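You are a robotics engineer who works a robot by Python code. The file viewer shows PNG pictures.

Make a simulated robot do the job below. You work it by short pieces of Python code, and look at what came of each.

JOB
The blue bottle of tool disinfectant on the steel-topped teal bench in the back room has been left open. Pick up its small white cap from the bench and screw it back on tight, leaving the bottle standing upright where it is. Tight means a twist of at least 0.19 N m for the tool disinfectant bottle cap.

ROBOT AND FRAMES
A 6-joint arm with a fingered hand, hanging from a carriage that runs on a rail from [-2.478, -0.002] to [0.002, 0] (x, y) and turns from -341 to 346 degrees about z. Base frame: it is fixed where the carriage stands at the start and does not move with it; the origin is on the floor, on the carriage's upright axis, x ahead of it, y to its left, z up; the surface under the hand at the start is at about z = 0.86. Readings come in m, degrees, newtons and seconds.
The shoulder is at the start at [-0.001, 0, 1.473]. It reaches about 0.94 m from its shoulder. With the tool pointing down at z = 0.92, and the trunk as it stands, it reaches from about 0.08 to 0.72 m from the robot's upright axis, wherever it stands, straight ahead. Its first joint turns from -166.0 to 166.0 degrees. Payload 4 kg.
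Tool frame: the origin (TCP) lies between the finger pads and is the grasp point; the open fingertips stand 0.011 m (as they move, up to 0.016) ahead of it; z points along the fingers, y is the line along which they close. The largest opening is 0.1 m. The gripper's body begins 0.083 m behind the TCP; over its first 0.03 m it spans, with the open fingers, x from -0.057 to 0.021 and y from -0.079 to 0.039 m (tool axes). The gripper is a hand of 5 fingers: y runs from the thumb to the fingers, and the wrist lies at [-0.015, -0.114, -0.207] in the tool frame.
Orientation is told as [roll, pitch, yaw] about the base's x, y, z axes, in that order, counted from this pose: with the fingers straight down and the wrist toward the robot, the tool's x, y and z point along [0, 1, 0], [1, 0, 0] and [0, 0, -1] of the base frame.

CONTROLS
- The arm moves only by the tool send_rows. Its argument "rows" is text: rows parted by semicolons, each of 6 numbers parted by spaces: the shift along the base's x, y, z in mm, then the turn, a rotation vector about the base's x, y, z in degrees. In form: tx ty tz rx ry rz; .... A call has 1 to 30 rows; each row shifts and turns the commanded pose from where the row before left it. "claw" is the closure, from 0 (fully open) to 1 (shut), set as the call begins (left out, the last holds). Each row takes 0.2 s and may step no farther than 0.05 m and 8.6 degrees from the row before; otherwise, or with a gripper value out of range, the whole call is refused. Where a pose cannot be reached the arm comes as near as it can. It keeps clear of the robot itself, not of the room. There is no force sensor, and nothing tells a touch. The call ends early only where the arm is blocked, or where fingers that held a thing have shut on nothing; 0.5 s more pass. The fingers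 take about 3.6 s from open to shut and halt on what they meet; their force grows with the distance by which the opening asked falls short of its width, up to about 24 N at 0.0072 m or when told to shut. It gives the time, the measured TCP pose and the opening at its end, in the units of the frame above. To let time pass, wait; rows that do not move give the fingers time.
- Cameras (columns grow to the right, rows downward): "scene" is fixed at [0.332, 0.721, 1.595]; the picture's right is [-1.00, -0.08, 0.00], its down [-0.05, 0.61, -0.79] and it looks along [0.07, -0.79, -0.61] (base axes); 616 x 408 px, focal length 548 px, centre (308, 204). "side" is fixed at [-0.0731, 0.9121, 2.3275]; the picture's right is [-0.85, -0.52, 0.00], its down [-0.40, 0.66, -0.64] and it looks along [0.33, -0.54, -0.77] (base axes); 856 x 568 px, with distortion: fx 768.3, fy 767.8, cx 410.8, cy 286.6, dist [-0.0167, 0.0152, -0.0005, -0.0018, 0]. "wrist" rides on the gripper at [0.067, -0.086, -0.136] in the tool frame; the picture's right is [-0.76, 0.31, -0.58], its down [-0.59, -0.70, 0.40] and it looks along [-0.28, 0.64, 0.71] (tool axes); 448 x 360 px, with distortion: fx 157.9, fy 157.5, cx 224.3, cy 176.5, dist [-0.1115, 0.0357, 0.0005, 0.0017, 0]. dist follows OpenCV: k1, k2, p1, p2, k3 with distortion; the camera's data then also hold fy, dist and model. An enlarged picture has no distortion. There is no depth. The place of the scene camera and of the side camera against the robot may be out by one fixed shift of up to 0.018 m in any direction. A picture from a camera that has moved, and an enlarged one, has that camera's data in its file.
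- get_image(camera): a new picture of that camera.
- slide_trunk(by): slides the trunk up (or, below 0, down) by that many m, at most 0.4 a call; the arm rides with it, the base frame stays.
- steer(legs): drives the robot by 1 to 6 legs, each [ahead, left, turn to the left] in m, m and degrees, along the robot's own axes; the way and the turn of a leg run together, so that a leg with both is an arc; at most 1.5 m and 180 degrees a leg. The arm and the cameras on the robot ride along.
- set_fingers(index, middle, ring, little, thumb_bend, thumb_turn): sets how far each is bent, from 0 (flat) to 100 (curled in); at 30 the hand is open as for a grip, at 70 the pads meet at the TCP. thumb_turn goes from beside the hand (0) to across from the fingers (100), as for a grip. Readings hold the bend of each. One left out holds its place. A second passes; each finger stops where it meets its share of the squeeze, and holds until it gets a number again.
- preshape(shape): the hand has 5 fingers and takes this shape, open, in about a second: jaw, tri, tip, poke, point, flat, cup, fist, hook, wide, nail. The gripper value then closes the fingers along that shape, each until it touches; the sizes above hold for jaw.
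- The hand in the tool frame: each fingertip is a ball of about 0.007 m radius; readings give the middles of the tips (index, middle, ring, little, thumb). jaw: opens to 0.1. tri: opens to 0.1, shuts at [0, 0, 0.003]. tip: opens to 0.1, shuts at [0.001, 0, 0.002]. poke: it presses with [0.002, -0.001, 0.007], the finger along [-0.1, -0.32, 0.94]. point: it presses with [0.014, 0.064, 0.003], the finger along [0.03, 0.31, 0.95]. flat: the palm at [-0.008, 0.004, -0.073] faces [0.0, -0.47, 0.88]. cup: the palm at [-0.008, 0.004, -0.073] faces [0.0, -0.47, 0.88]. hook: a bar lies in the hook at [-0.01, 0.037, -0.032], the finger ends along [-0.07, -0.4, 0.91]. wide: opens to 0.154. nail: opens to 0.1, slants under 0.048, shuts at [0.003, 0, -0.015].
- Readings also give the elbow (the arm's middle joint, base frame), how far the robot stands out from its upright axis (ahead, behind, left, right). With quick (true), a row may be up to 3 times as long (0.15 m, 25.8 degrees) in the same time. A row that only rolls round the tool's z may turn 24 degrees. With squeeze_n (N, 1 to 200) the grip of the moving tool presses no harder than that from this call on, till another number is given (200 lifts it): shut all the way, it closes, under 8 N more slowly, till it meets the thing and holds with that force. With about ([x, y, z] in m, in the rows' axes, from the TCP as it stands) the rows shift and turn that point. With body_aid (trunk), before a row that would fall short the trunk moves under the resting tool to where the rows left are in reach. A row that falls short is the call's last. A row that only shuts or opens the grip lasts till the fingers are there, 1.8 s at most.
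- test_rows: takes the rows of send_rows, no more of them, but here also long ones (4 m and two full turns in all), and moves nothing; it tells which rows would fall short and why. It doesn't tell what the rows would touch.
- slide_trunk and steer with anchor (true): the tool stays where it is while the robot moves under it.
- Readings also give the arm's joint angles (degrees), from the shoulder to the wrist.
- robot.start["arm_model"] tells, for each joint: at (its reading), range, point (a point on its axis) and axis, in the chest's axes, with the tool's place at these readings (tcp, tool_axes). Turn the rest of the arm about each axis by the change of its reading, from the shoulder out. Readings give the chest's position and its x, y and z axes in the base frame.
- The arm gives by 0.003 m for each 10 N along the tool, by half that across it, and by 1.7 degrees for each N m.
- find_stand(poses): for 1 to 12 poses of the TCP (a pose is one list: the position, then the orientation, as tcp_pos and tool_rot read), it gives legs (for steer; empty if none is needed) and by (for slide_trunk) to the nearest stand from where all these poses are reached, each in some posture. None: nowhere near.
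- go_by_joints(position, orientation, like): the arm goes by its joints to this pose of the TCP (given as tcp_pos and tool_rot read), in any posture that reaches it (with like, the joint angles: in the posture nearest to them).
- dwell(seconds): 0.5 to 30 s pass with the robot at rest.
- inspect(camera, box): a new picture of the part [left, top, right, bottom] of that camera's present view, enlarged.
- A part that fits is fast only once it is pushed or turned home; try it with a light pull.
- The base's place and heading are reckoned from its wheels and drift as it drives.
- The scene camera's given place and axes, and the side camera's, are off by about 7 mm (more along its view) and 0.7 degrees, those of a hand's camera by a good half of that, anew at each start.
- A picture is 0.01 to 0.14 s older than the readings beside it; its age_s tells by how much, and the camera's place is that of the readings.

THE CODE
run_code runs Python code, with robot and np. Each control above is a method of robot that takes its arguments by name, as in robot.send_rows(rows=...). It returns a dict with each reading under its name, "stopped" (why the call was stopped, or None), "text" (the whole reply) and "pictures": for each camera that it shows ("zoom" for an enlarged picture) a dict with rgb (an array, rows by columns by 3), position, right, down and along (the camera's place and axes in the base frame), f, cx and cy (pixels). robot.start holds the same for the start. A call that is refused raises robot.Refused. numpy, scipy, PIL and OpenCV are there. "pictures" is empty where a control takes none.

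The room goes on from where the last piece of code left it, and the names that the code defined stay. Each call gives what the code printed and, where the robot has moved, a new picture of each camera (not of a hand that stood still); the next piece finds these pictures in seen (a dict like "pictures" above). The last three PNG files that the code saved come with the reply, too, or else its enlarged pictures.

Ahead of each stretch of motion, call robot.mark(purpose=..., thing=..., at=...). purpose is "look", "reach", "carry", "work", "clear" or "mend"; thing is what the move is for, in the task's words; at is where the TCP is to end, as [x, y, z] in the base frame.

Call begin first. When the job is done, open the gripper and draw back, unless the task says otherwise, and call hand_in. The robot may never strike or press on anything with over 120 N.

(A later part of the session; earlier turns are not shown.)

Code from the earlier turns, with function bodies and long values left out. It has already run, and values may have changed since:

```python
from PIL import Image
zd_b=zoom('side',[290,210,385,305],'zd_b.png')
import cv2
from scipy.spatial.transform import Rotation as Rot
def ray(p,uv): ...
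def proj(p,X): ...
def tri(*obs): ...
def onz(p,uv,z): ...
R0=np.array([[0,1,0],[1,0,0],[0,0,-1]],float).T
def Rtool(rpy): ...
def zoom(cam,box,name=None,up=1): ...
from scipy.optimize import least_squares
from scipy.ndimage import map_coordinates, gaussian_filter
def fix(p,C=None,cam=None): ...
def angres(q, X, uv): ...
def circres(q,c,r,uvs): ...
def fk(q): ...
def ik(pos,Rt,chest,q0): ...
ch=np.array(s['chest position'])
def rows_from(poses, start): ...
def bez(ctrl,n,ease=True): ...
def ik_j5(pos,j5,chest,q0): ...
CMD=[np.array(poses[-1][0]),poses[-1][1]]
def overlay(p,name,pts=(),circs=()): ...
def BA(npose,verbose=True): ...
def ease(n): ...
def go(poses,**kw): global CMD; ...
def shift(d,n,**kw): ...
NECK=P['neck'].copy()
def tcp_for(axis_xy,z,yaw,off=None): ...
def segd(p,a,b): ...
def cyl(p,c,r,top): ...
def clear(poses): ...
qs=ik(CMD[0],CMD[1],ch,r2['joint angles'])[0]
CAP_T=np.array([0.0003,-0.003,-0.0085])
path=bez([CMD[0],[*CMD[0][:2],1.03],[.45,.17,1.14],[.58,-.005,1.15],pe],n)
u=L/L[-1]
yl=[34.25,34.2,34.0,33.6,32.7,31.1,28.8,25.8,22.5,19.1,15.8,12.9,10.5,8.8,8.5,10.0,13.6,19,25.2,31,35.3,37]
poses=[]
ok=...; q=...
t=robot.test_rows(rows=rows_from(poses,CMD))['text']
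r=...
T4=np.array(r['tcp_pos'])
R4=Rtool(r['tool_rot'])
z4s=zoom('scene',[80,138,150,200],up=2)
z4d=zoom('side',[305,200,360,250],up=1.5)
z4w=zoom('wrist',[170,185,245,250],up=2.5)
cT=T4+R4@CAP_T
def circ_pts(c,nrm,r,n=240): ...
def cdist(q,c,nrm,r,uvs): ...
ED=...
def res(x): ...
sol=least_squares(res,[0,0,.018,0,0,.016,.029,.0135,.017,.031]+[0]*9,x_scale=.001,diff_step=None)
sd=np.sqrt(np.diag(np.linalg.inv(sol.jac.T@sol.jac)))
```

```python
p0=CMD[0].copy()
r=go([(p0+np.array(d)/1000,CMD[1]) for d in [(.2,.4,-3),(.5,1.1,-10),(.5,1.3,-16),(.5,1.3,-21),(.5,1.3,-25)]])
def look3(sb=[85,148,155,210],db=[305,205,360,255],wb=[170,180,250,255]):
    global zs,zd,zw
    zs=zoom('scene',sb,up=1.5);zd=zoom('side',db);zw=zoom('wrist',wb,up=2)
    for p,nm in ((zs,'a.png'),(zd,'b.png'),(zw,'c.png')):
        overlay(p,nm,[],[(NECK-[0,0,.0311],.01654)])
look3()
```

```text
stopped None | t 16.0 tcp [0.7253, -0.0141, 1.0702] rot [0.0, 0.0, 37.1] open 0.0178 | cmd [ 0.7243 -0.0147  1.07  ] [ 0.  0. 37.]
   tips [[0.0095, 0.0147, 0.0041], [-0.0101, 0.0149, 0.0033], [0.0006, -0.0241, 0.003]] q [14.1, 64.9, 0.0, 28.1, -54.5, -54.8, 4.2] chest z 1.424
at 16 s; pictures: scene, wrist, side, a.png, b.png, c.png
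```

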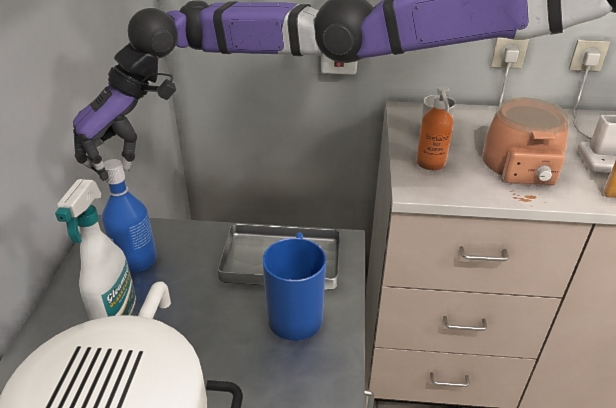

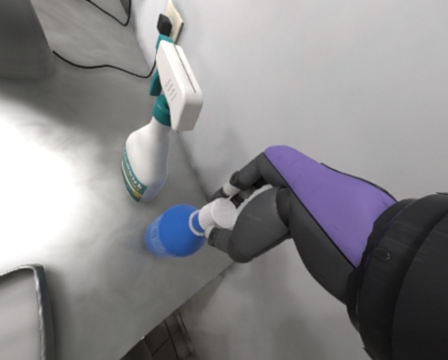

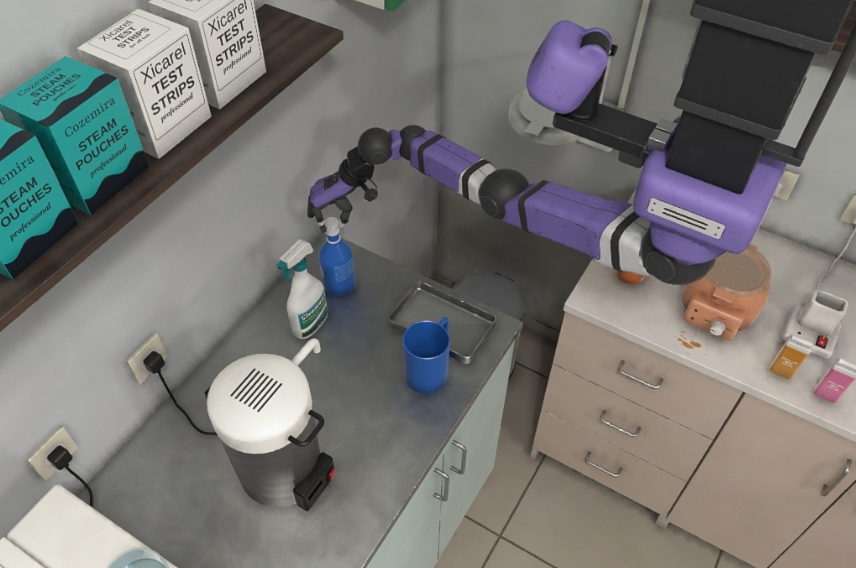

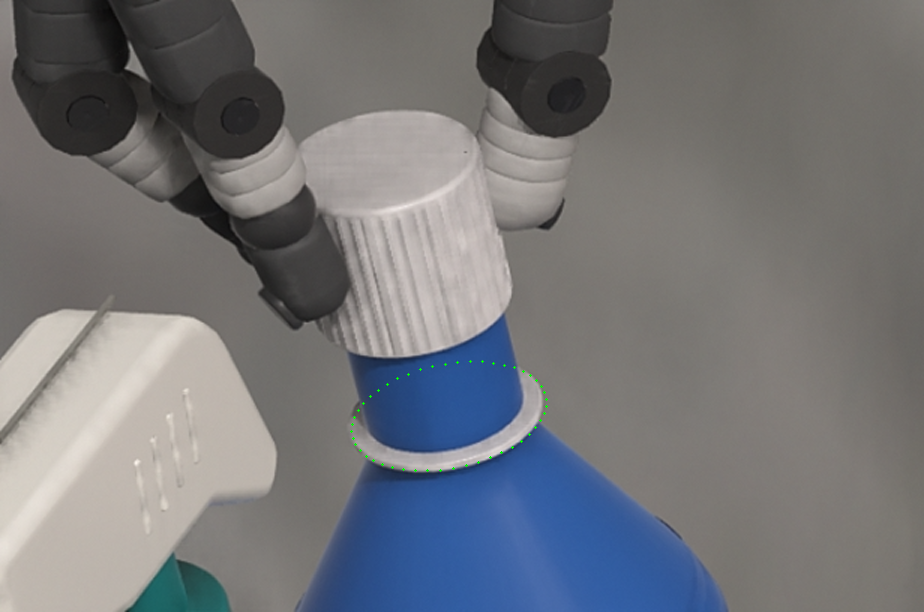

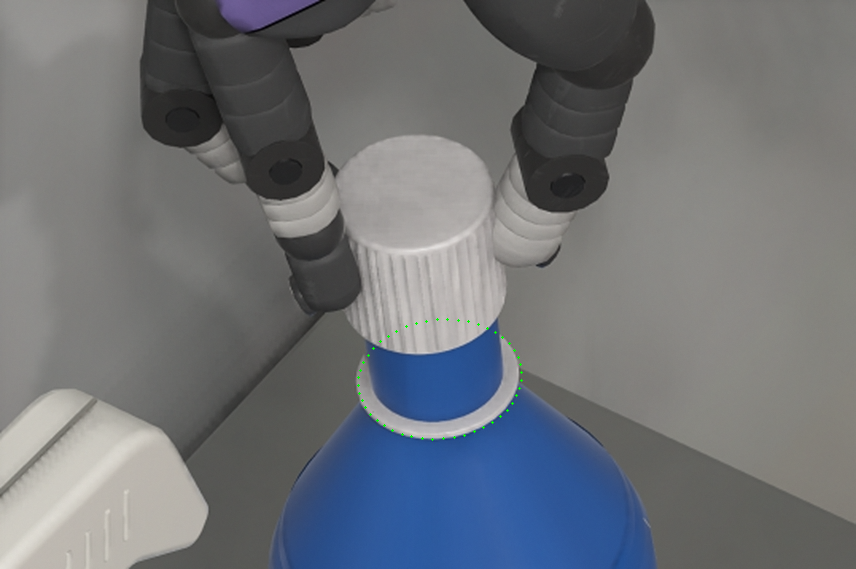

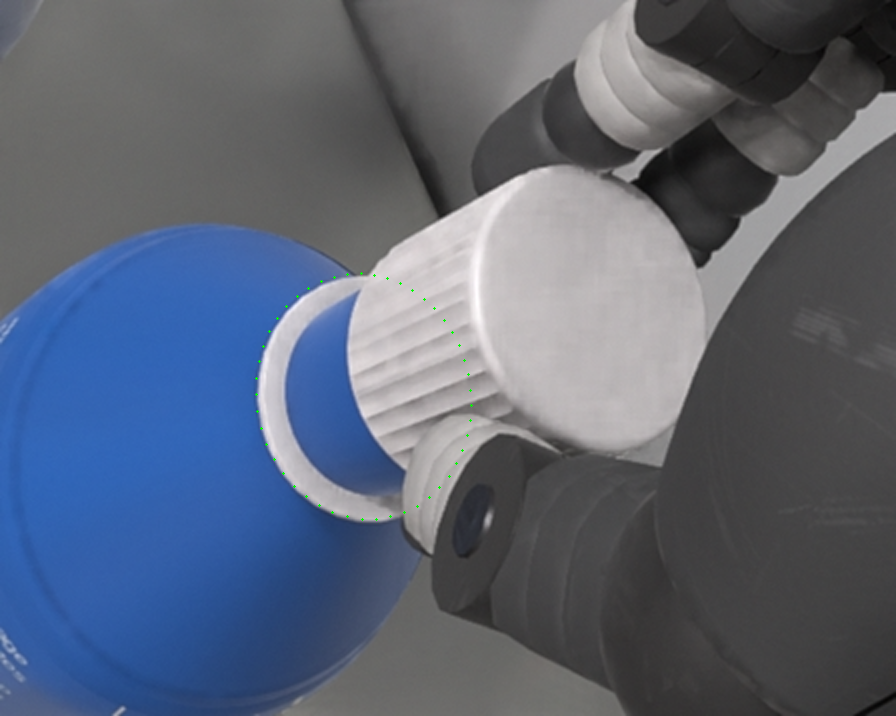

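```python
RC,HC,RR=.01611,.02938,.01654
RING0=NECK-[0,0,.03114]
def arc(q,c,r,side,n=25,half=80):
    v=q['position']-c;a0=np.arctan2(v[1],v[0])+(np.pi if side=='far' else 0)
    t=a0+np.radians(np.linspace(-half,half,n))
    f=lambda t:proj(q,c+r*np.stack([np.cos(t),np.sin(t),0*t],1))
    u=f(t);tg=f(t+.01)-u;nn=np.stack([tg[:,1],-tg[:,0]],1);nn/=np.linalg.norm(nn,axis=1)[:,None]
    nn*=np.sign(((u-proj(q,c))*nn).sum(1))[:,None]
    return u,nn
def gray(p):
    if 'g' not in p: p['g']=gaussian_filter(p['rgb'][...,0].astype(float),1.2)
    return p['g']
def samp(g,u): return map_coordinates(g,[u[...,1],u[...,0]],order=1,mode='nearest')
def snap(p,u,nn,w):
    s_=np.arange(-w,w+.01,.5);U=u[:,None]+s_[None,:,None]*nn[:,None]
    d=samp(gray(p),U-1.5*nn[:,None])-samp(gray(p),U+1.5*nn[:,None])
    i=d.argmax(1);ok=d.max(1)>20
    return U[np.arange(len(u)),i][ok]
def track(capz,pics=None,draw=True,ring0=None):
    pics=pics or [zs,zd,zw];qs_=[fix(p) for p in pics]
    ring=(RING0 if ring0 is None else ring0).copy()
    def score(items,cams):
        sc=0
        for i in cams:
            for c_,r_,sd_ in items:
                u,nn=arc(qs_[i],c_,r_,sd_,13);sc+=np.clip(samp(gray(pics[i]),u-3*nn)-samp(gray(pics[i]),u+3*nn),-30,90).sum()
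        return sc
    g=np.arange(-8,8.1,1)/1000
    ring=max((ring+[dx,dy,0] for dx in g for dy in g),key=lambda c_:score([(c_,RR,'near')],(0,1,2)))
    cb=max((np.array([*ring[:2],capz+dz]) for dz in np.arange(-5,5.1,.5)/1000),key=lambda c_:score([(c_,RC,'near'),(c_+[0,0,HC],RC,'far')],(0,1)))
    x=np.concatenate([ring,cb,[0,0],[0,0,0]])
    def items(x): return [(x[:3],[0,0,1],RR,'near'),(x[3:6],[x[6],x[7],1],RC,'near'),(x[3:6]+HC*np.array([x[6],x[7],1]),[x[6],x[7],1],RC,'far')]
    def cams(x): return [qs_[0],qs_[1],dict(qs_[2],position=qs_[2]['position']+x[8:11])]
    for w in (10,6,4):
        E_=[[snap(p,*arc(q,c_,r_,sd_),w) for c_,n_,r_,sd_ in items(x)] for p,q in zip(pics,cams(x))]
        def res(x):
            return np.concatenate([cdist(q,c_,n_,r_,e) for q,es in zip(cams(x),E_) for (c_,n_,r_,_),e in zip(items(x),es) if len(e)]+[x[8:11]/.001,[(x[2]-RING0[2])/.0001]])
        x=least_squares(res,x,x_scale=.001,loss='cauchy',f_scale=1.5).x
    print('ring shift mm',((x[:3]-RING0)*1000).round(2),'| cap bottom rel ring',((x[3:6]-x[:3])*1000).round(2),'tilt',np.degrees(x[6:8]).round(1),'| hand offset',(x[8:11]*1000).round(1))
    if draw:
        ims=[]
        for p,q in zip(pics,cams(x)):
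            im=p['rgb'].copy()
            for c_,n_,r_,sd_ in items(x):
                for u in arc(q,c_,r_,sd_,11)[0]: cv2.circle(im,(int(round(u[0])),int(round(u[1]))),1,(0,255,0),-1)
            ims.append(im)
        for im,nm in zip(ims,'abc'): Image.fromarray(im).save(nm+'.png')
    return x
X=track(NECK[2]-.007)
```

```text
ring shift mm [ 0.58  0.11 -0.05] | cap bottom rel ring [ 0.67 -0.16 23.96] tilt [-0.5  0.4] | hand offset [0.2 0.6 0.7]
at 16 s; pictures: a.png, b.png, c.png
```

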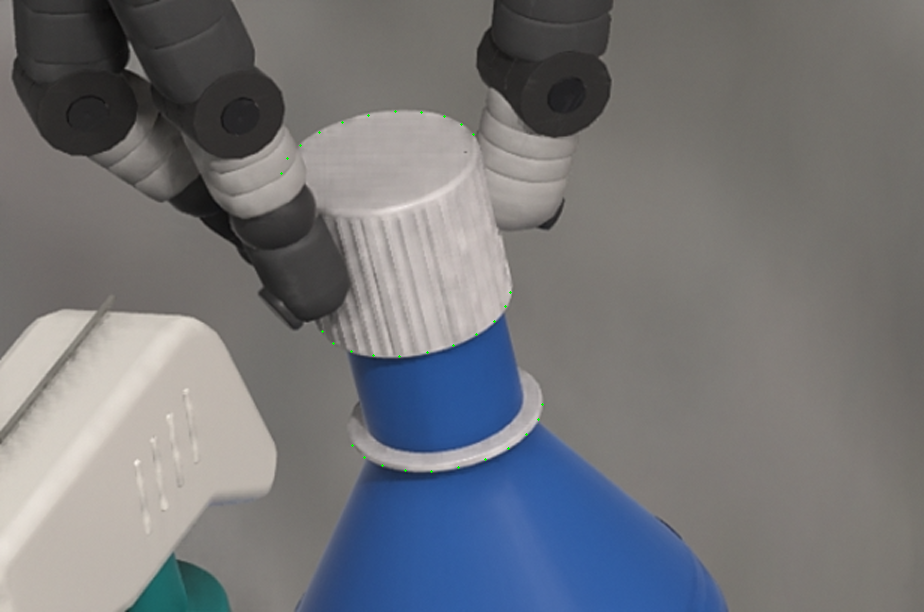

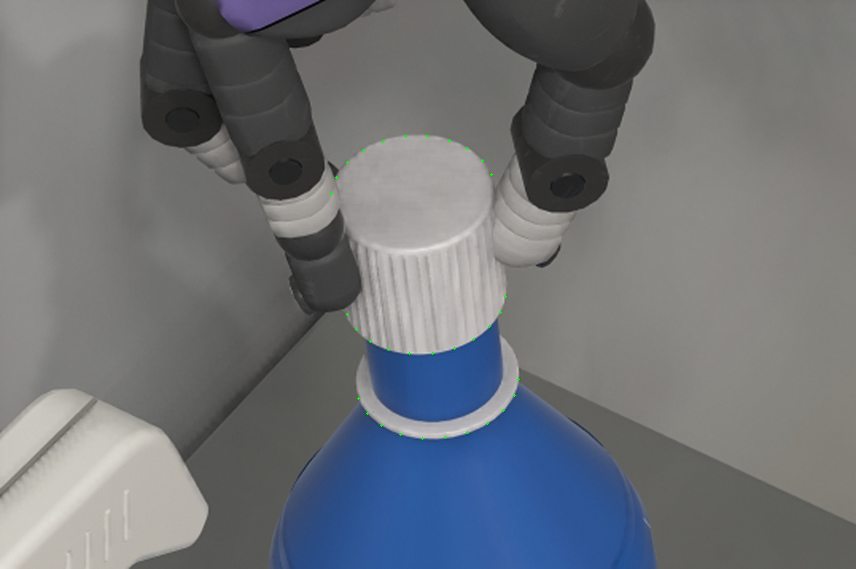

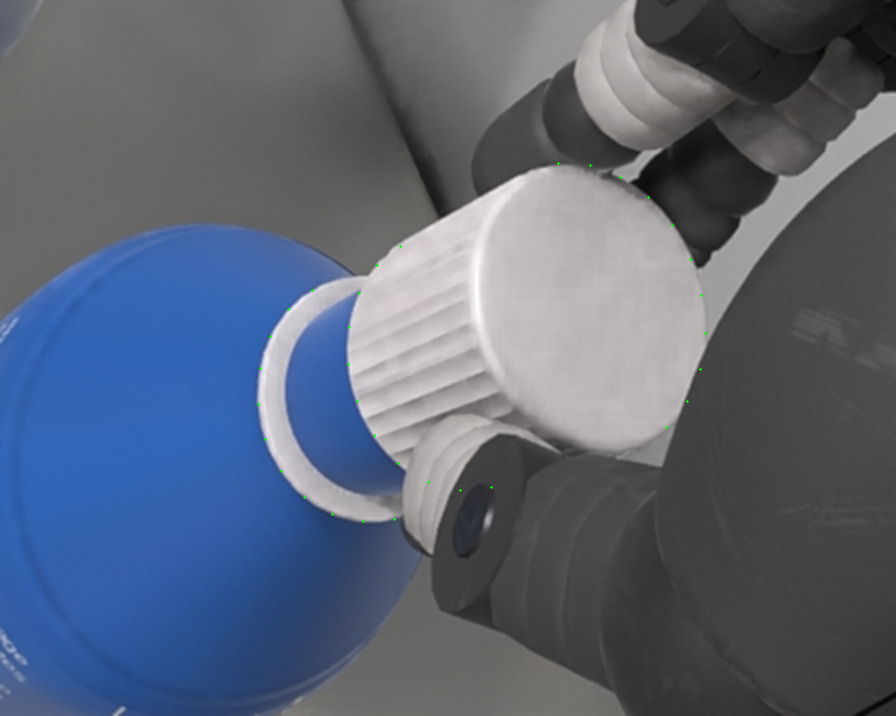

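```python
p0=CMD[0].copy()
r=go([(p0+np.array(d)/1000,CMD[1]) for d in [(-.5,0,-3),(-.9,0,-8),(-.9,0,-12),(-.9,0,-15),(-.9,0,-17),(-.9,0,-18)]])
def look3(sb=[85,155,155,217],db=[307,208,362,258],wb=[170,180,250,255]):
    global zs,zd,zw
    zs=zoom('scene',sb,up=1.5);zd=zoom('side',db);zw=zoom('wrist',wb,up=2)
look3();X=track(RING0[2]+.008)
```

```text
stopped None | t 17.3 tcp [0.724, -0.0147, 1.0551] rot [0.0, -0.1, 37.1] open 0.0189 | cmd [ 0.7234 -0.0147  1.052 ] [ 0.  0. 37.]
   tips [[0.009, 0.0147, 0.0038], [-0.0102, 0.015, 0.0038], [-0.0003, -0.0224, 0.0024]] q [13.9, 63.7, 0.0, 27.7, -52.3, -53.7, 1.8] chest z 1.424
ring shift mm [0.66 0.27 0.02] | cap bottom rel ring [-0.12 -0.04  7.93] tilt [-0.2  0.6] | hand offset [-0.5 -0.3 -1. ]
at 17 s; pictures: scene, wrist, side, a.png, b.png, c.png
```

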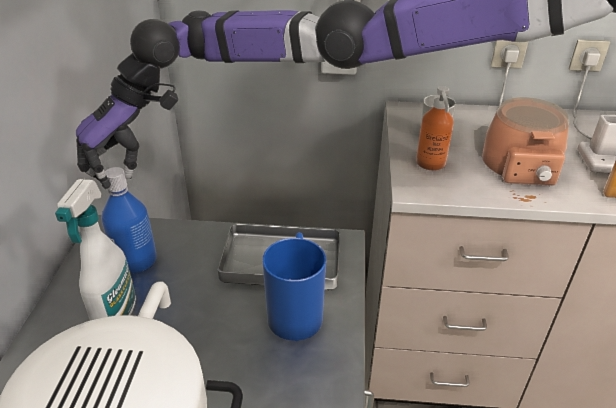

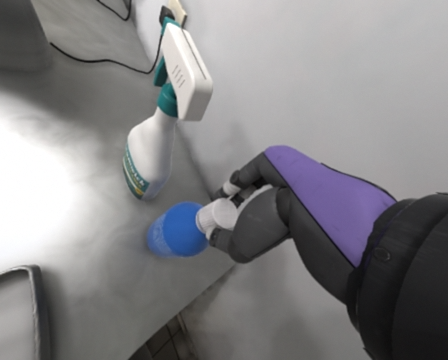

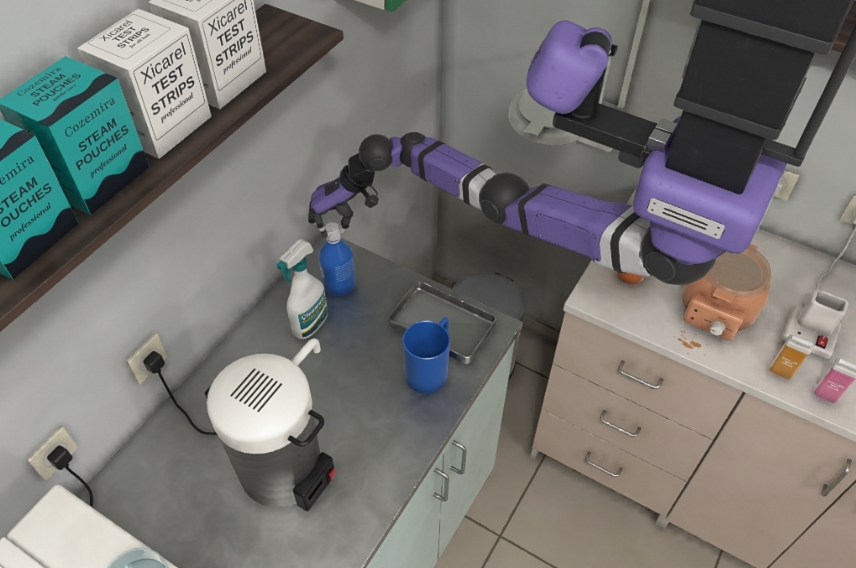

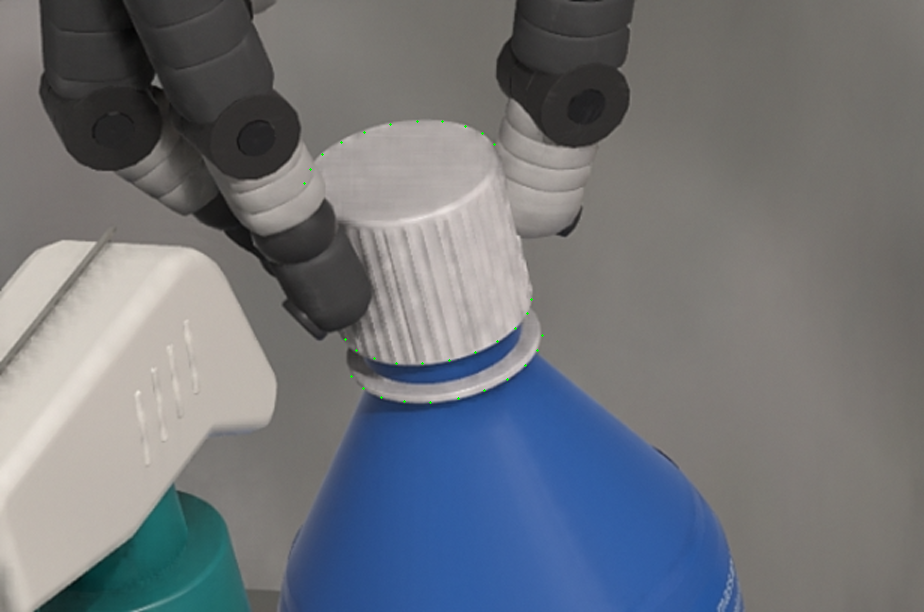

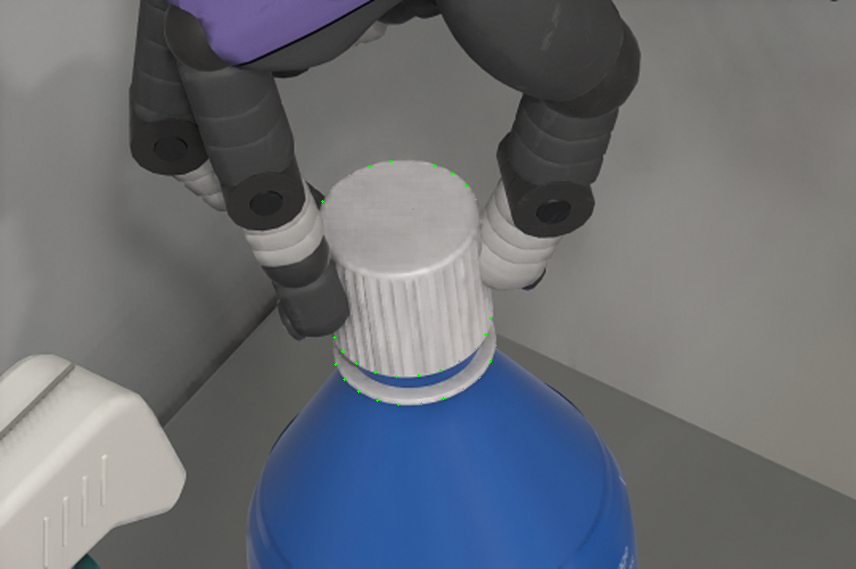

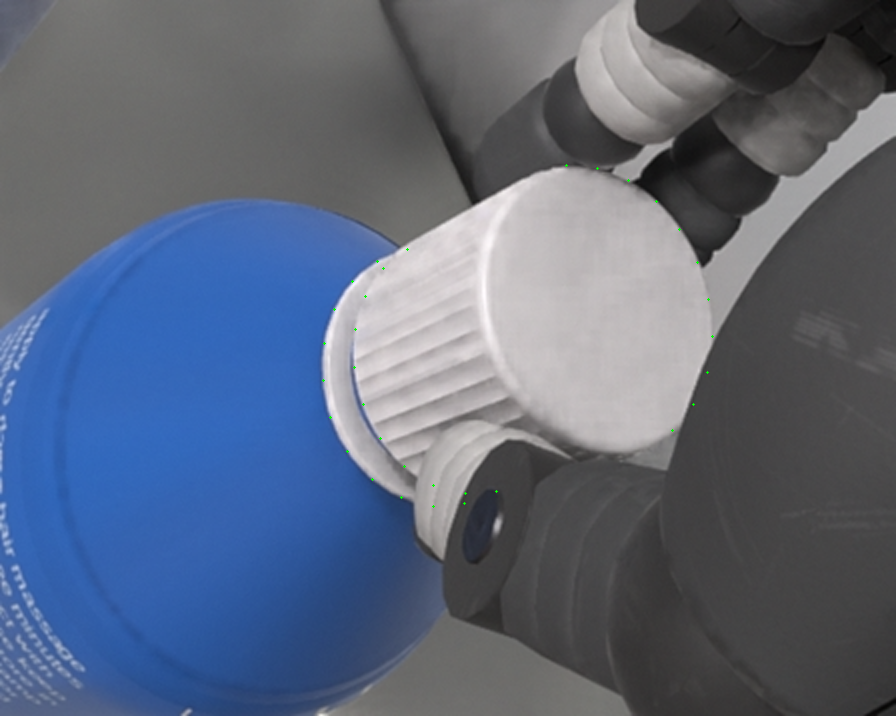

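```python
AX=(CMD[0]+CMD[1]@np.array([*CAP_T[:2],0]))[:2];print('axis',AX)
def unwrap(p,c):
    q=fix(p);v=q['position']-RING0;a0=np.arctan2(v[1],v[0])
    t=a0+np.radians(np.arange(-70,70.1,.25));zz=np.arange(.885,.975,.0005)
    Xs=np.stack(np.broadcast_arrays(c[0]+.0376*np.cos(t)[None],c[1]+.0376*np.sin(t)[None],zz[:,None]),-1)
    g=samp(gray(p),proj(q,Xs.reshape(-1,3)).reshape(len(zz),len(t),2))
    return (g-gaussian_filter(g,8)).astype(np.float32)
U0=unwrap(zd_b,RING0+[.0006,.0002,0])
def botrot(c):
    global zl
    zl=zoom('side',[290,210,385,305])
    U=unwrap(zl,c);tpl=U0[14:-14,270:400]
    m=cv2.matchTemplate(U,tpl,cv2.TM_CCOEFF_NORMED);_,mx,_,loc=cv2.minMaxLoc(m)
    print('bottle turned deg',(loc[0]-270)*.25,'dz',(loc[1]-14)*.5,'match',round(mx,2));return (loc[0]-270)*.25
botrot(X[:3])
def trap(n,k=3):
    v=np.ones(n);v[:k]=(np.arange(k)+1)/(k+1);v[-k:]=v[:k][::-1];return np.cumsum(v)/v.sum()
def cyaw(): return Rot.from_matrix(CMD[1]@R0.T).as_euler('xyz',degrees=True)[2]
def twist_poses(y1,z1,n,k=3):
    y0=cyaw();z0=CMD[0][2];d0=CMD[0]-tcp_for(AX,z0,y0)[0];out=[]
    for e in trap(n,k):
        p,R=tcp_for(AX,z0+(z1-z0)*e,y0+(y1-y0)*e);out.append((p+d0*(1-e),R))
    return out
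ps=twist_poses(-50,CMD[0][2]-.0008,18)
t=robot.test_rows(rows=rows_from(ps,CMD))['text'];print(t[:150]);assert t.startswith('every row')
robot.mark(purpose='work',thing='screw the cap onto the blue bottle',at=[float(v) for v in ps[-1][0].round(4)])
r=go(ps)
look3();X=track(RING0[2]+.007);botrot(X[:3])
```

```text
axis [ 0.72078    -0.01623899]
bottle turned deg 3.25 dz 0.0 match 0.99
every row is in reach
fingertips at the last pose, as now bent (base frame): [[0.739, -0.024, 1.048], [0.725, -0.037, 1.048], [0.693, -0.018, 1.107], 
stopped None | t 21.6 tcp [0.7251, -0.0178, 1.0538] rot [0.2, -0.1, -50.1] open 0.0184 | cmd [ 0.7225 -0.0187  1.0512] [  0.   0. -50.]
   tips [[0.0094, 0.0145, 0.0039], [-0.0102, 0.015, 0.0038], [-0.0003, -0.0224, 0.0024]] q [-11.4, 64.6, 0.0, 25.3, 61.3, -52.9, 0.3] chest z 1.424
ring shift mm [ 0.44 -0.18  0.02] | cap bottom rel ring [0.2  0.14 7.12] tilt [-0.6  0.6] | hand offset [-0.6 -2.7 -1.7]
bottle turned deg -8.75 dz 0.5 match 0.97
at 22 s; pictures: scene, wrist, side, a.png, b.png, c.png
```

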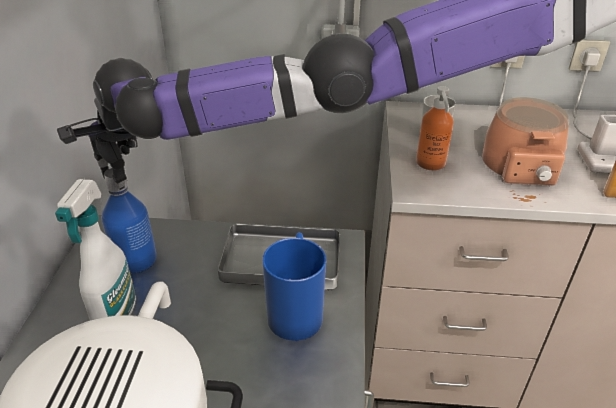

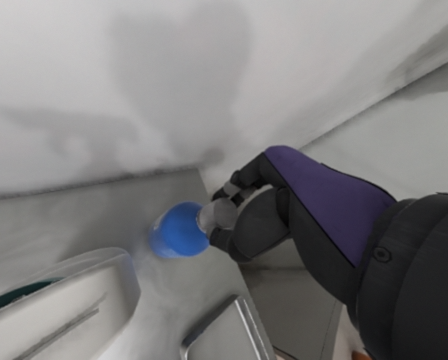

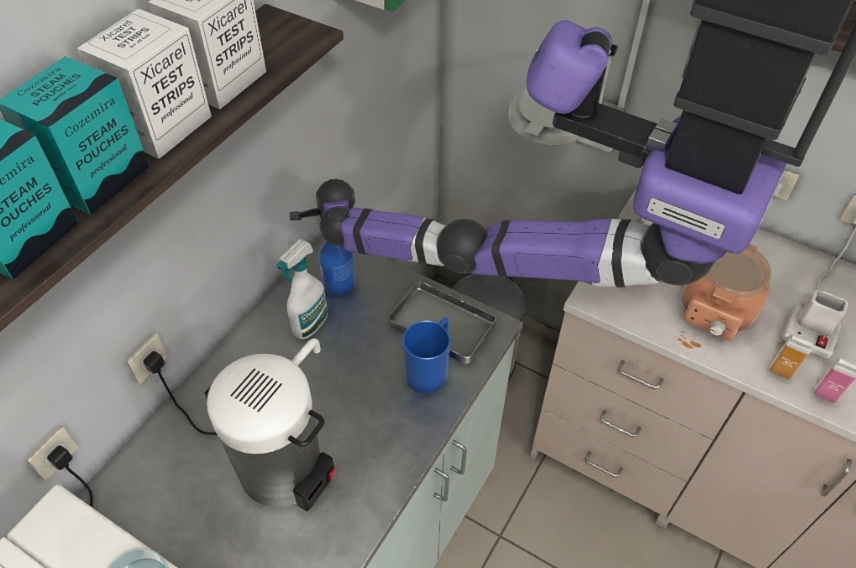

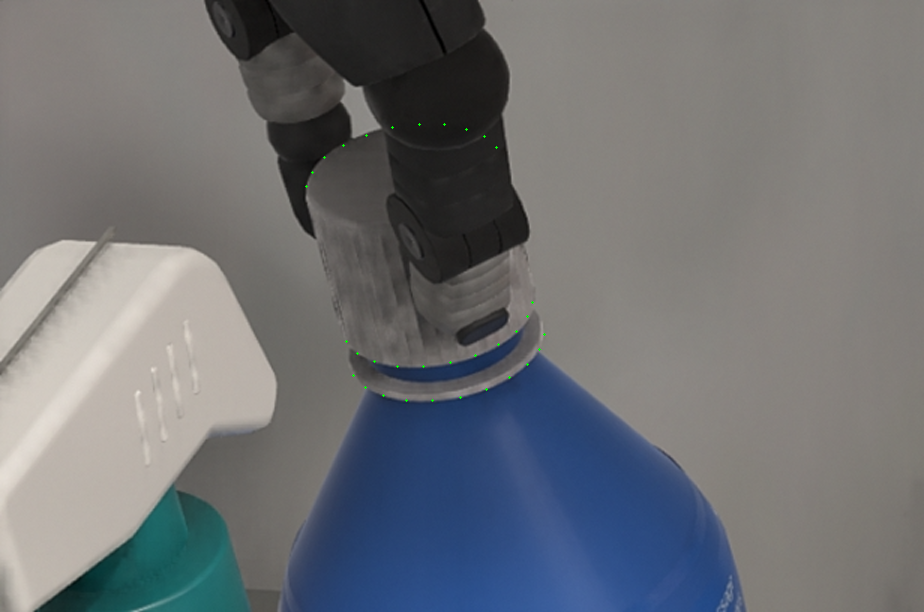

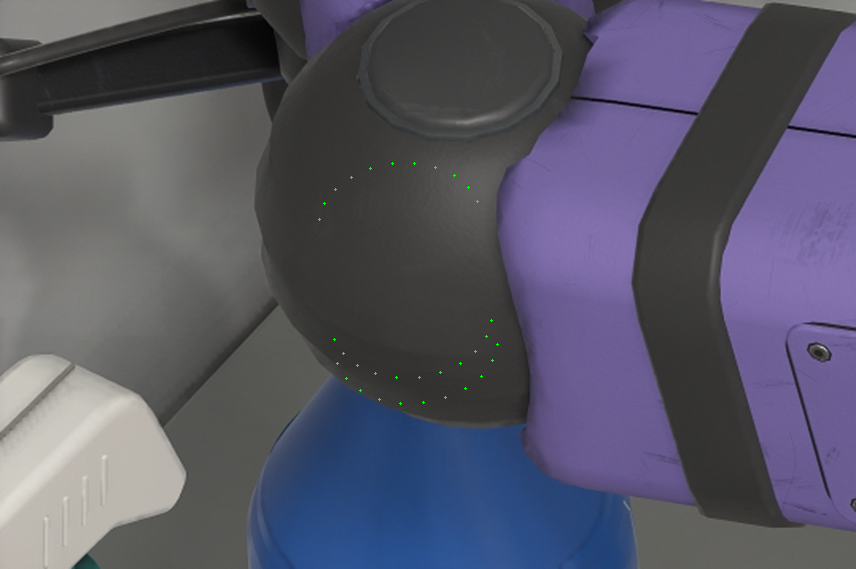

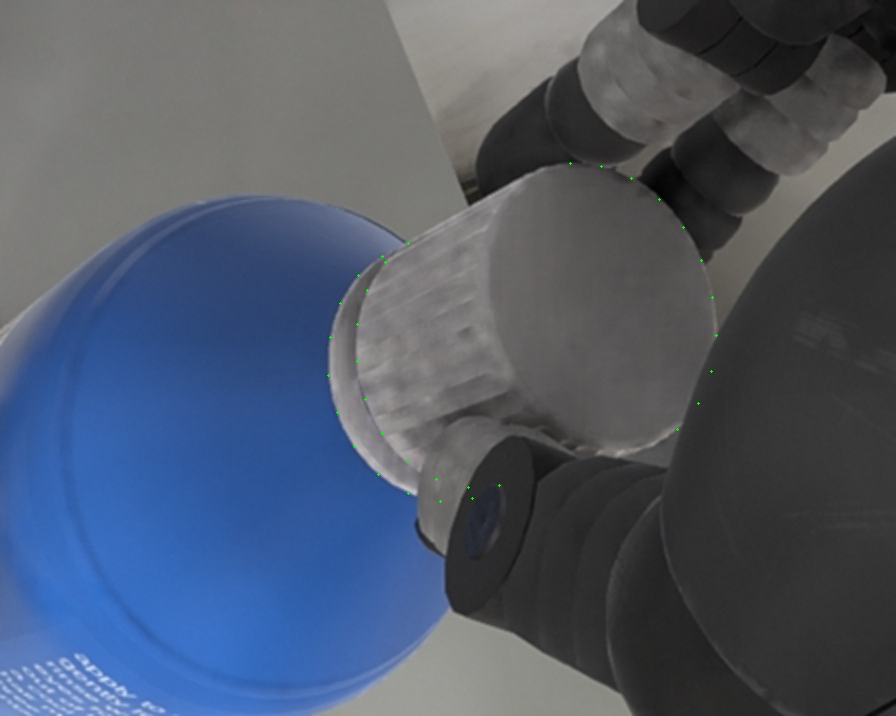

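```python
p1=CMD[0]+[0,0,.002]
r=go([(p1,CMD[1])]*4,claw=0.52)
look3();Xo=track(RING0[2]+.007,draw=False);botrot(Xo[:3]);zw_end=zw;r_end=r
assert r['opening']>0.042
def back_poses(y1,z1,n,off):
    y0=cyaw();z0=CMD[0][2];d0=CMD[0]-tcp_for(AX,z0,y0,off)[0];out=[]
    for i,e in enumerate(trap(n,2)):
        p,R=tcp_for(AX,z0+(z1-z0)*e,y0+(y1-y0)*e,off);out.append((p+d0*max(0,1-(i+1)/3),R))
    return out
OFFG=np.array([0.0,-0.0015])
ps=back_poses(37,1.0535,13,OFFG)
robot.mark(purpose='reach',thing='cap on the bottle, new grip for the next turn',at=[float(v) for v in ps[-1][0].round(4)])
r=go(ps)
look3();Xf=track(RING0[2]+.007);botrot(Xf[:3])
```

```text
stopped None | t 22.8 tcp [0.7233, -0.0182, 1.0548] rot [0.1, 0.0, -50.1] open 0.048 | cmd [ 0.7225 -0.0187  1.0532] [  0.   0. -50.]
   tips [[0.009, 0.0306, 0.0031], [-0.0103, 0.0312, 0.0038], [-0.0009, -0.0322, 0.0033]] q [-11.5, 64.6, 0.0, 25.5, 61.5, -53.1, 0.0] chest z 1.424
ring shift mm [0.16 0.57 0.02] | cap bottom rel ring [-0.05  0.34  7.36] tilt [0.  0.5] | hand offset [-0.2 -1.4 -1.1]
bottle turned deg -6.25 dz 0.5 match 0.98
stopped None | t 25.8 tcp [0.7231, -0.0141, 1.0538] rot [0.0, -0.2, 37.2] open 0.0487 | cmd [ 0.722  -0.0153  1.0535] [ 0.  0. 37.]
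   tips [[0.009, 0.0306, 0.0031], [-0.0103, 0.0312, 0.0038], [-0.0009, -0.0322, 0.0033]] q [14.1, 63.2, 0.0, 28.2, -52.8, -53.7, 2.0] chest z 1.424
ring shift mm [ 0.26  0.26 -0.1 ] | cap bottom rel ring [-0.02 -0.12  7.12] tilt [-0.8  1. ] | hand offset [ 0.1  0.2 -0.2]
bottle turned deg -6.5 dz 0.0 match 0.98
at 26 s; pictures: scene, wrist, side, a.png, b.png, c.png
```

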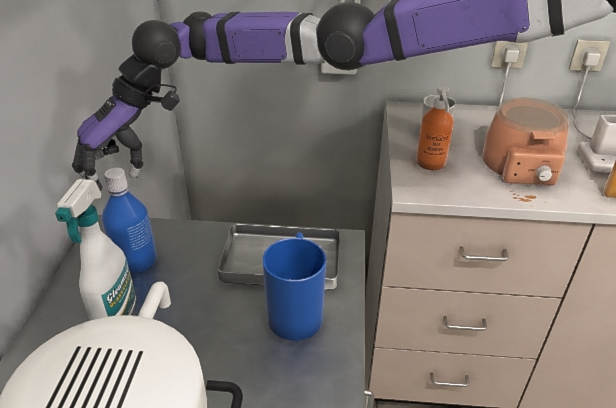

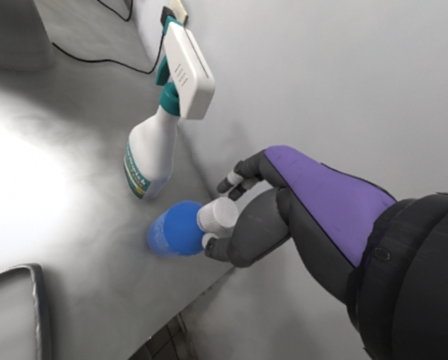

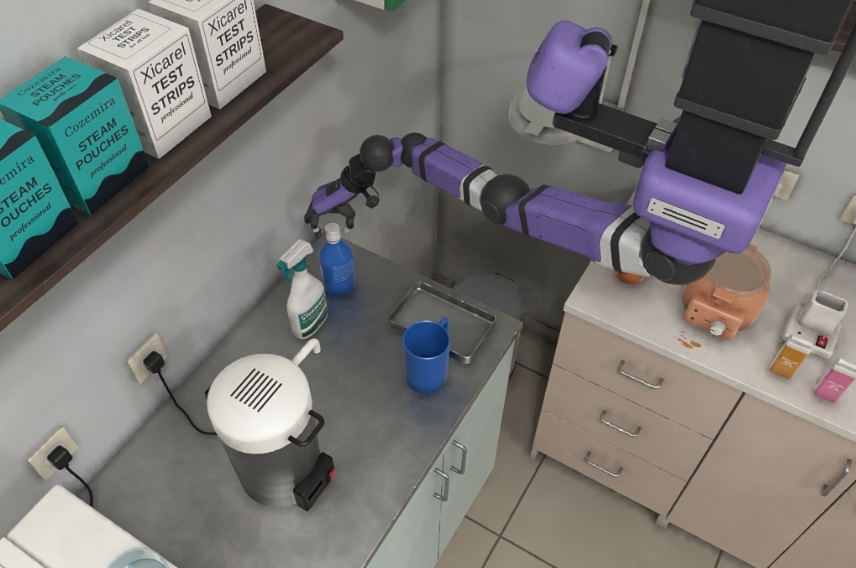

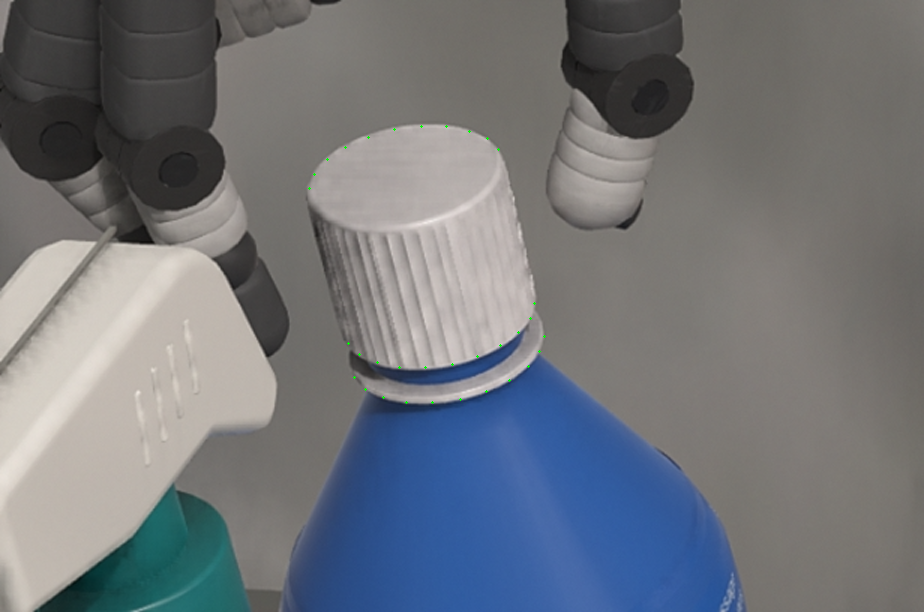

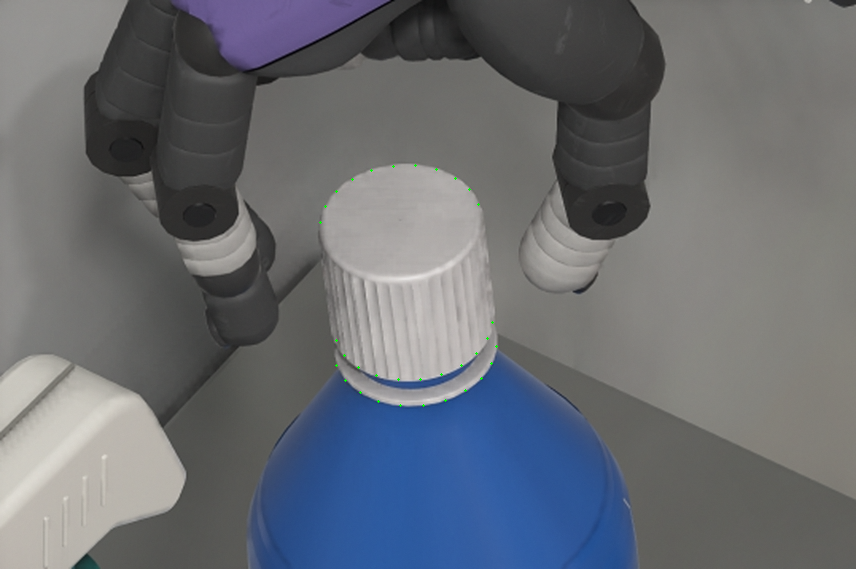

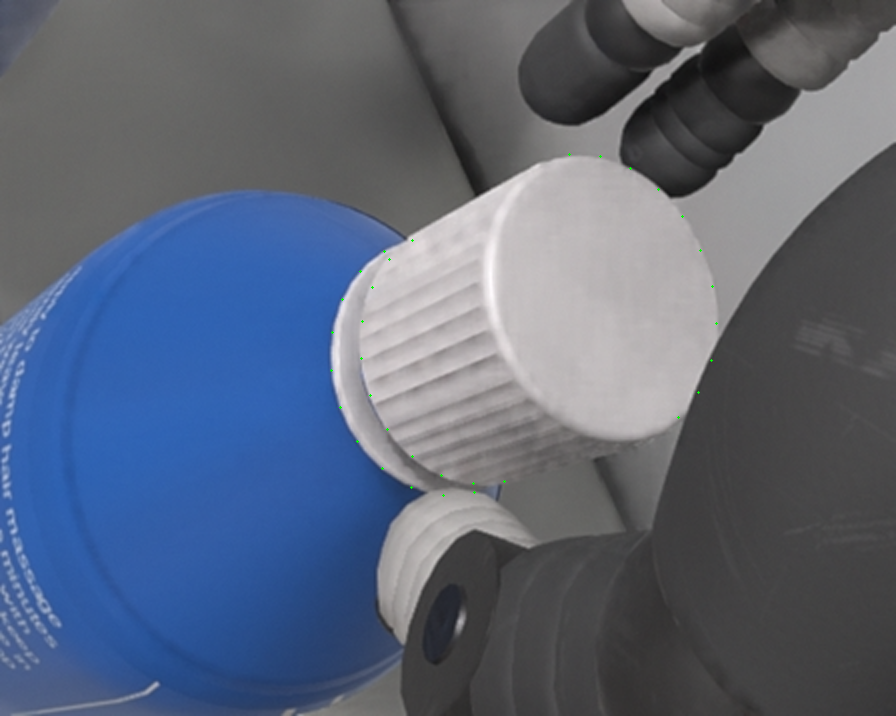

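```python
r=shift([0,0,0],1,claw=1.0)
look3();X=track(RING0[2]+.007);botrot(X[:3])
```

```text
stopped None | t 28.1 tcp [0.7226, -0.0145, 1.0531] rot [0.0, -0.2, 37.0] open 0.0256 | cmd [ 0.722  -0.0153  1.0535] [ 0.  0. 37.]
   tips [[0.0085, 0.0164, 0.0034], [-0.009, 0.0172, 0.0029], [-0.0001, -0.0232, 0.0025]] q [14.0, 63.2, 0.0, 28.3, -52.8, -53.7, 2.1] chest z 1.4239
ring shift mm [ 0.23  0.21 -0.12] | cap bottom rel ring [-0.09  0.05  7.16] tilt [-0.6  0.4] | hand offset [ 0.2  0.3 -0.6]
bottle turned deg -6.5 dz 0.0 match 0.98
at 28 s; pictures: scene, wrist, side, a.png, b.png, c.png
```

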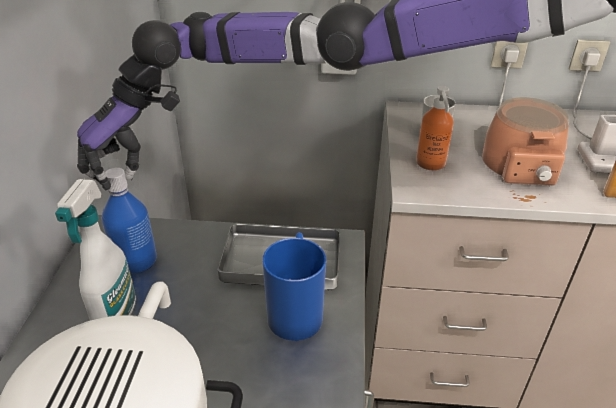

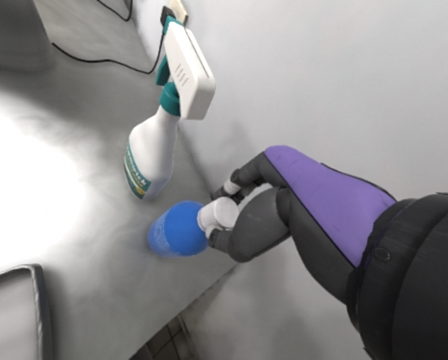

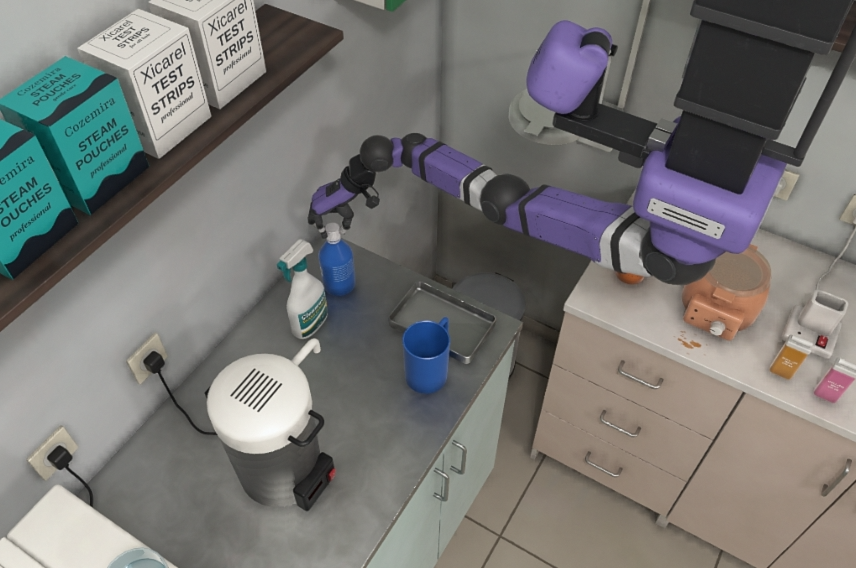

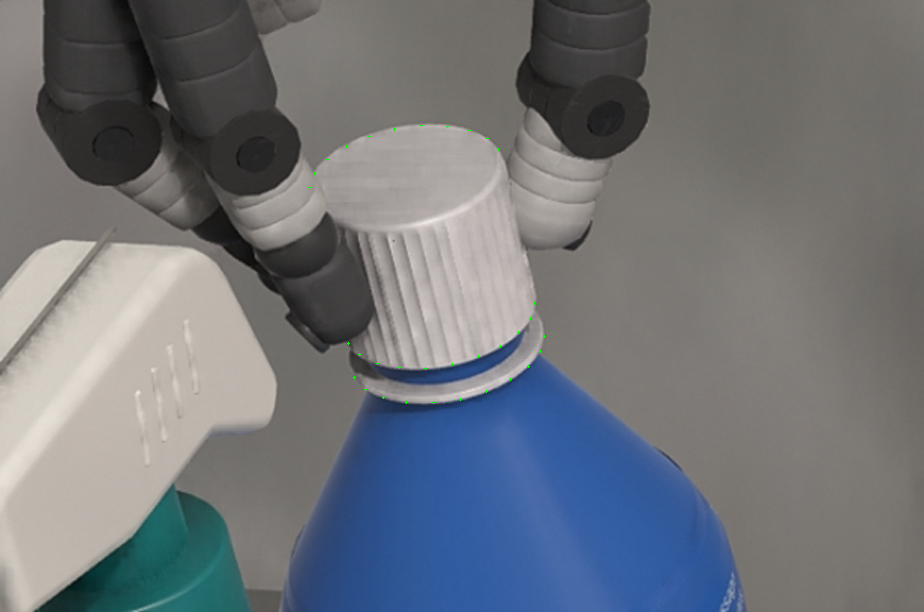

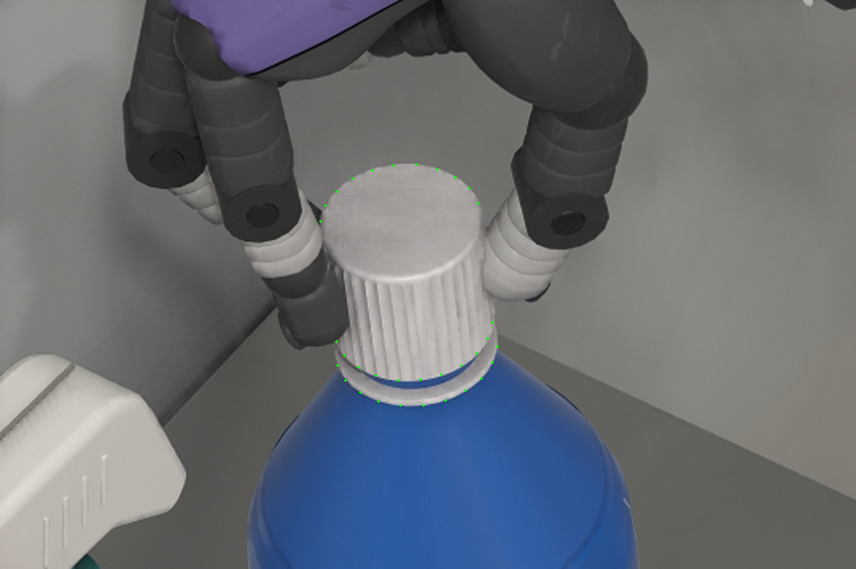

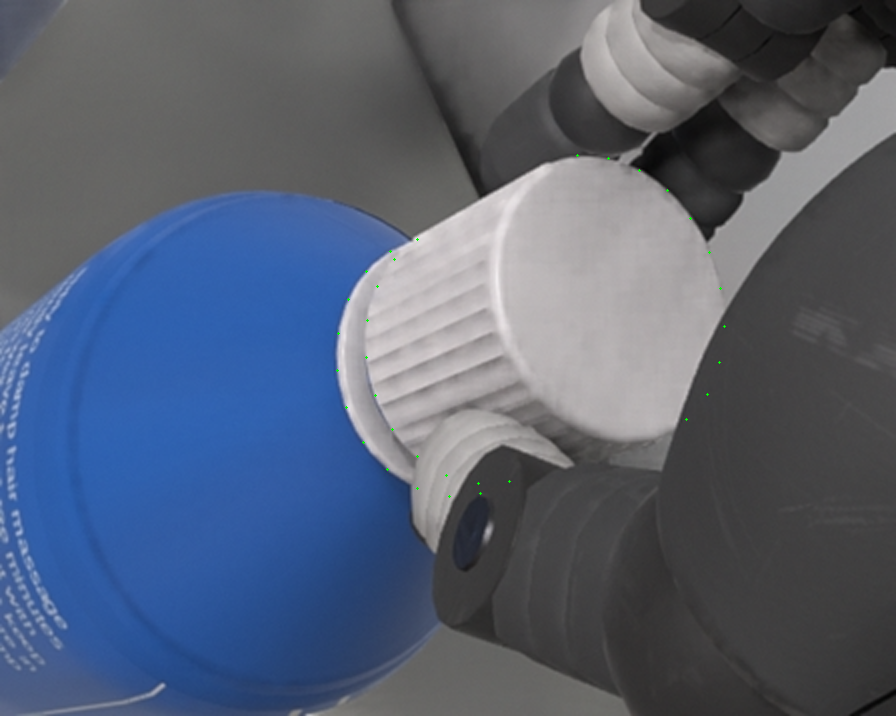

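```python
CAP_T=np.array([0.0,-0.0015,-0.0085])
def stroke(press,y1=-50,n=19,**kw):
    global CMD
    c0=[CMD[0].copy(),CMD[1]]
    pre=[(c0[0]-[0,0,press*e],c0[1]) for e in (.5,1)]
    CMD=list(pre[-1]);ps=pre+twist_poses(y1,CMD[0][2]-.0008*(cyaw()-y1)/87,n);CMD=c0
    robot.mark(purpose='work',thing='screw the cap onto the blue bottle',at=[float(v) for v in ps[-1][0].round(4)])
    return go(ps,**kw)
r=stroke(.005)
look3();X=track(RING0[2]+.0063);botrot(Xf[:3])
```

```text
stopped None | t 32.6 tcp [0.7235, -0.0179, 1.0507] rot [0.2, -0.3, -50.0] open 0.0223 | cmd [ 0.7217 -0.0174  1.0477] [  0.   0. -50.]
   tips [[0.0085, 0.0164, 0.0034], [-0.0083, 0.0174, 0.0029], [0.0001, -0.0221, 0.0015]] q [-11.5, 64.2, 0.0, 25.5, 61.0, -52.6, 0.7] chest z 1.424
ring shift mm [1.1  0.45 0.02] | cap bottom rel ring [0.14 0.11 6.35] tilt [-0.5  0.8] | hand offset [-0.4 -0.5 -1. ]
bottle turned deg -21.0 dz 1.0 match 0.9
at 33 s; pictures: scene, wrist, side, a.png, b.png, c.png
```

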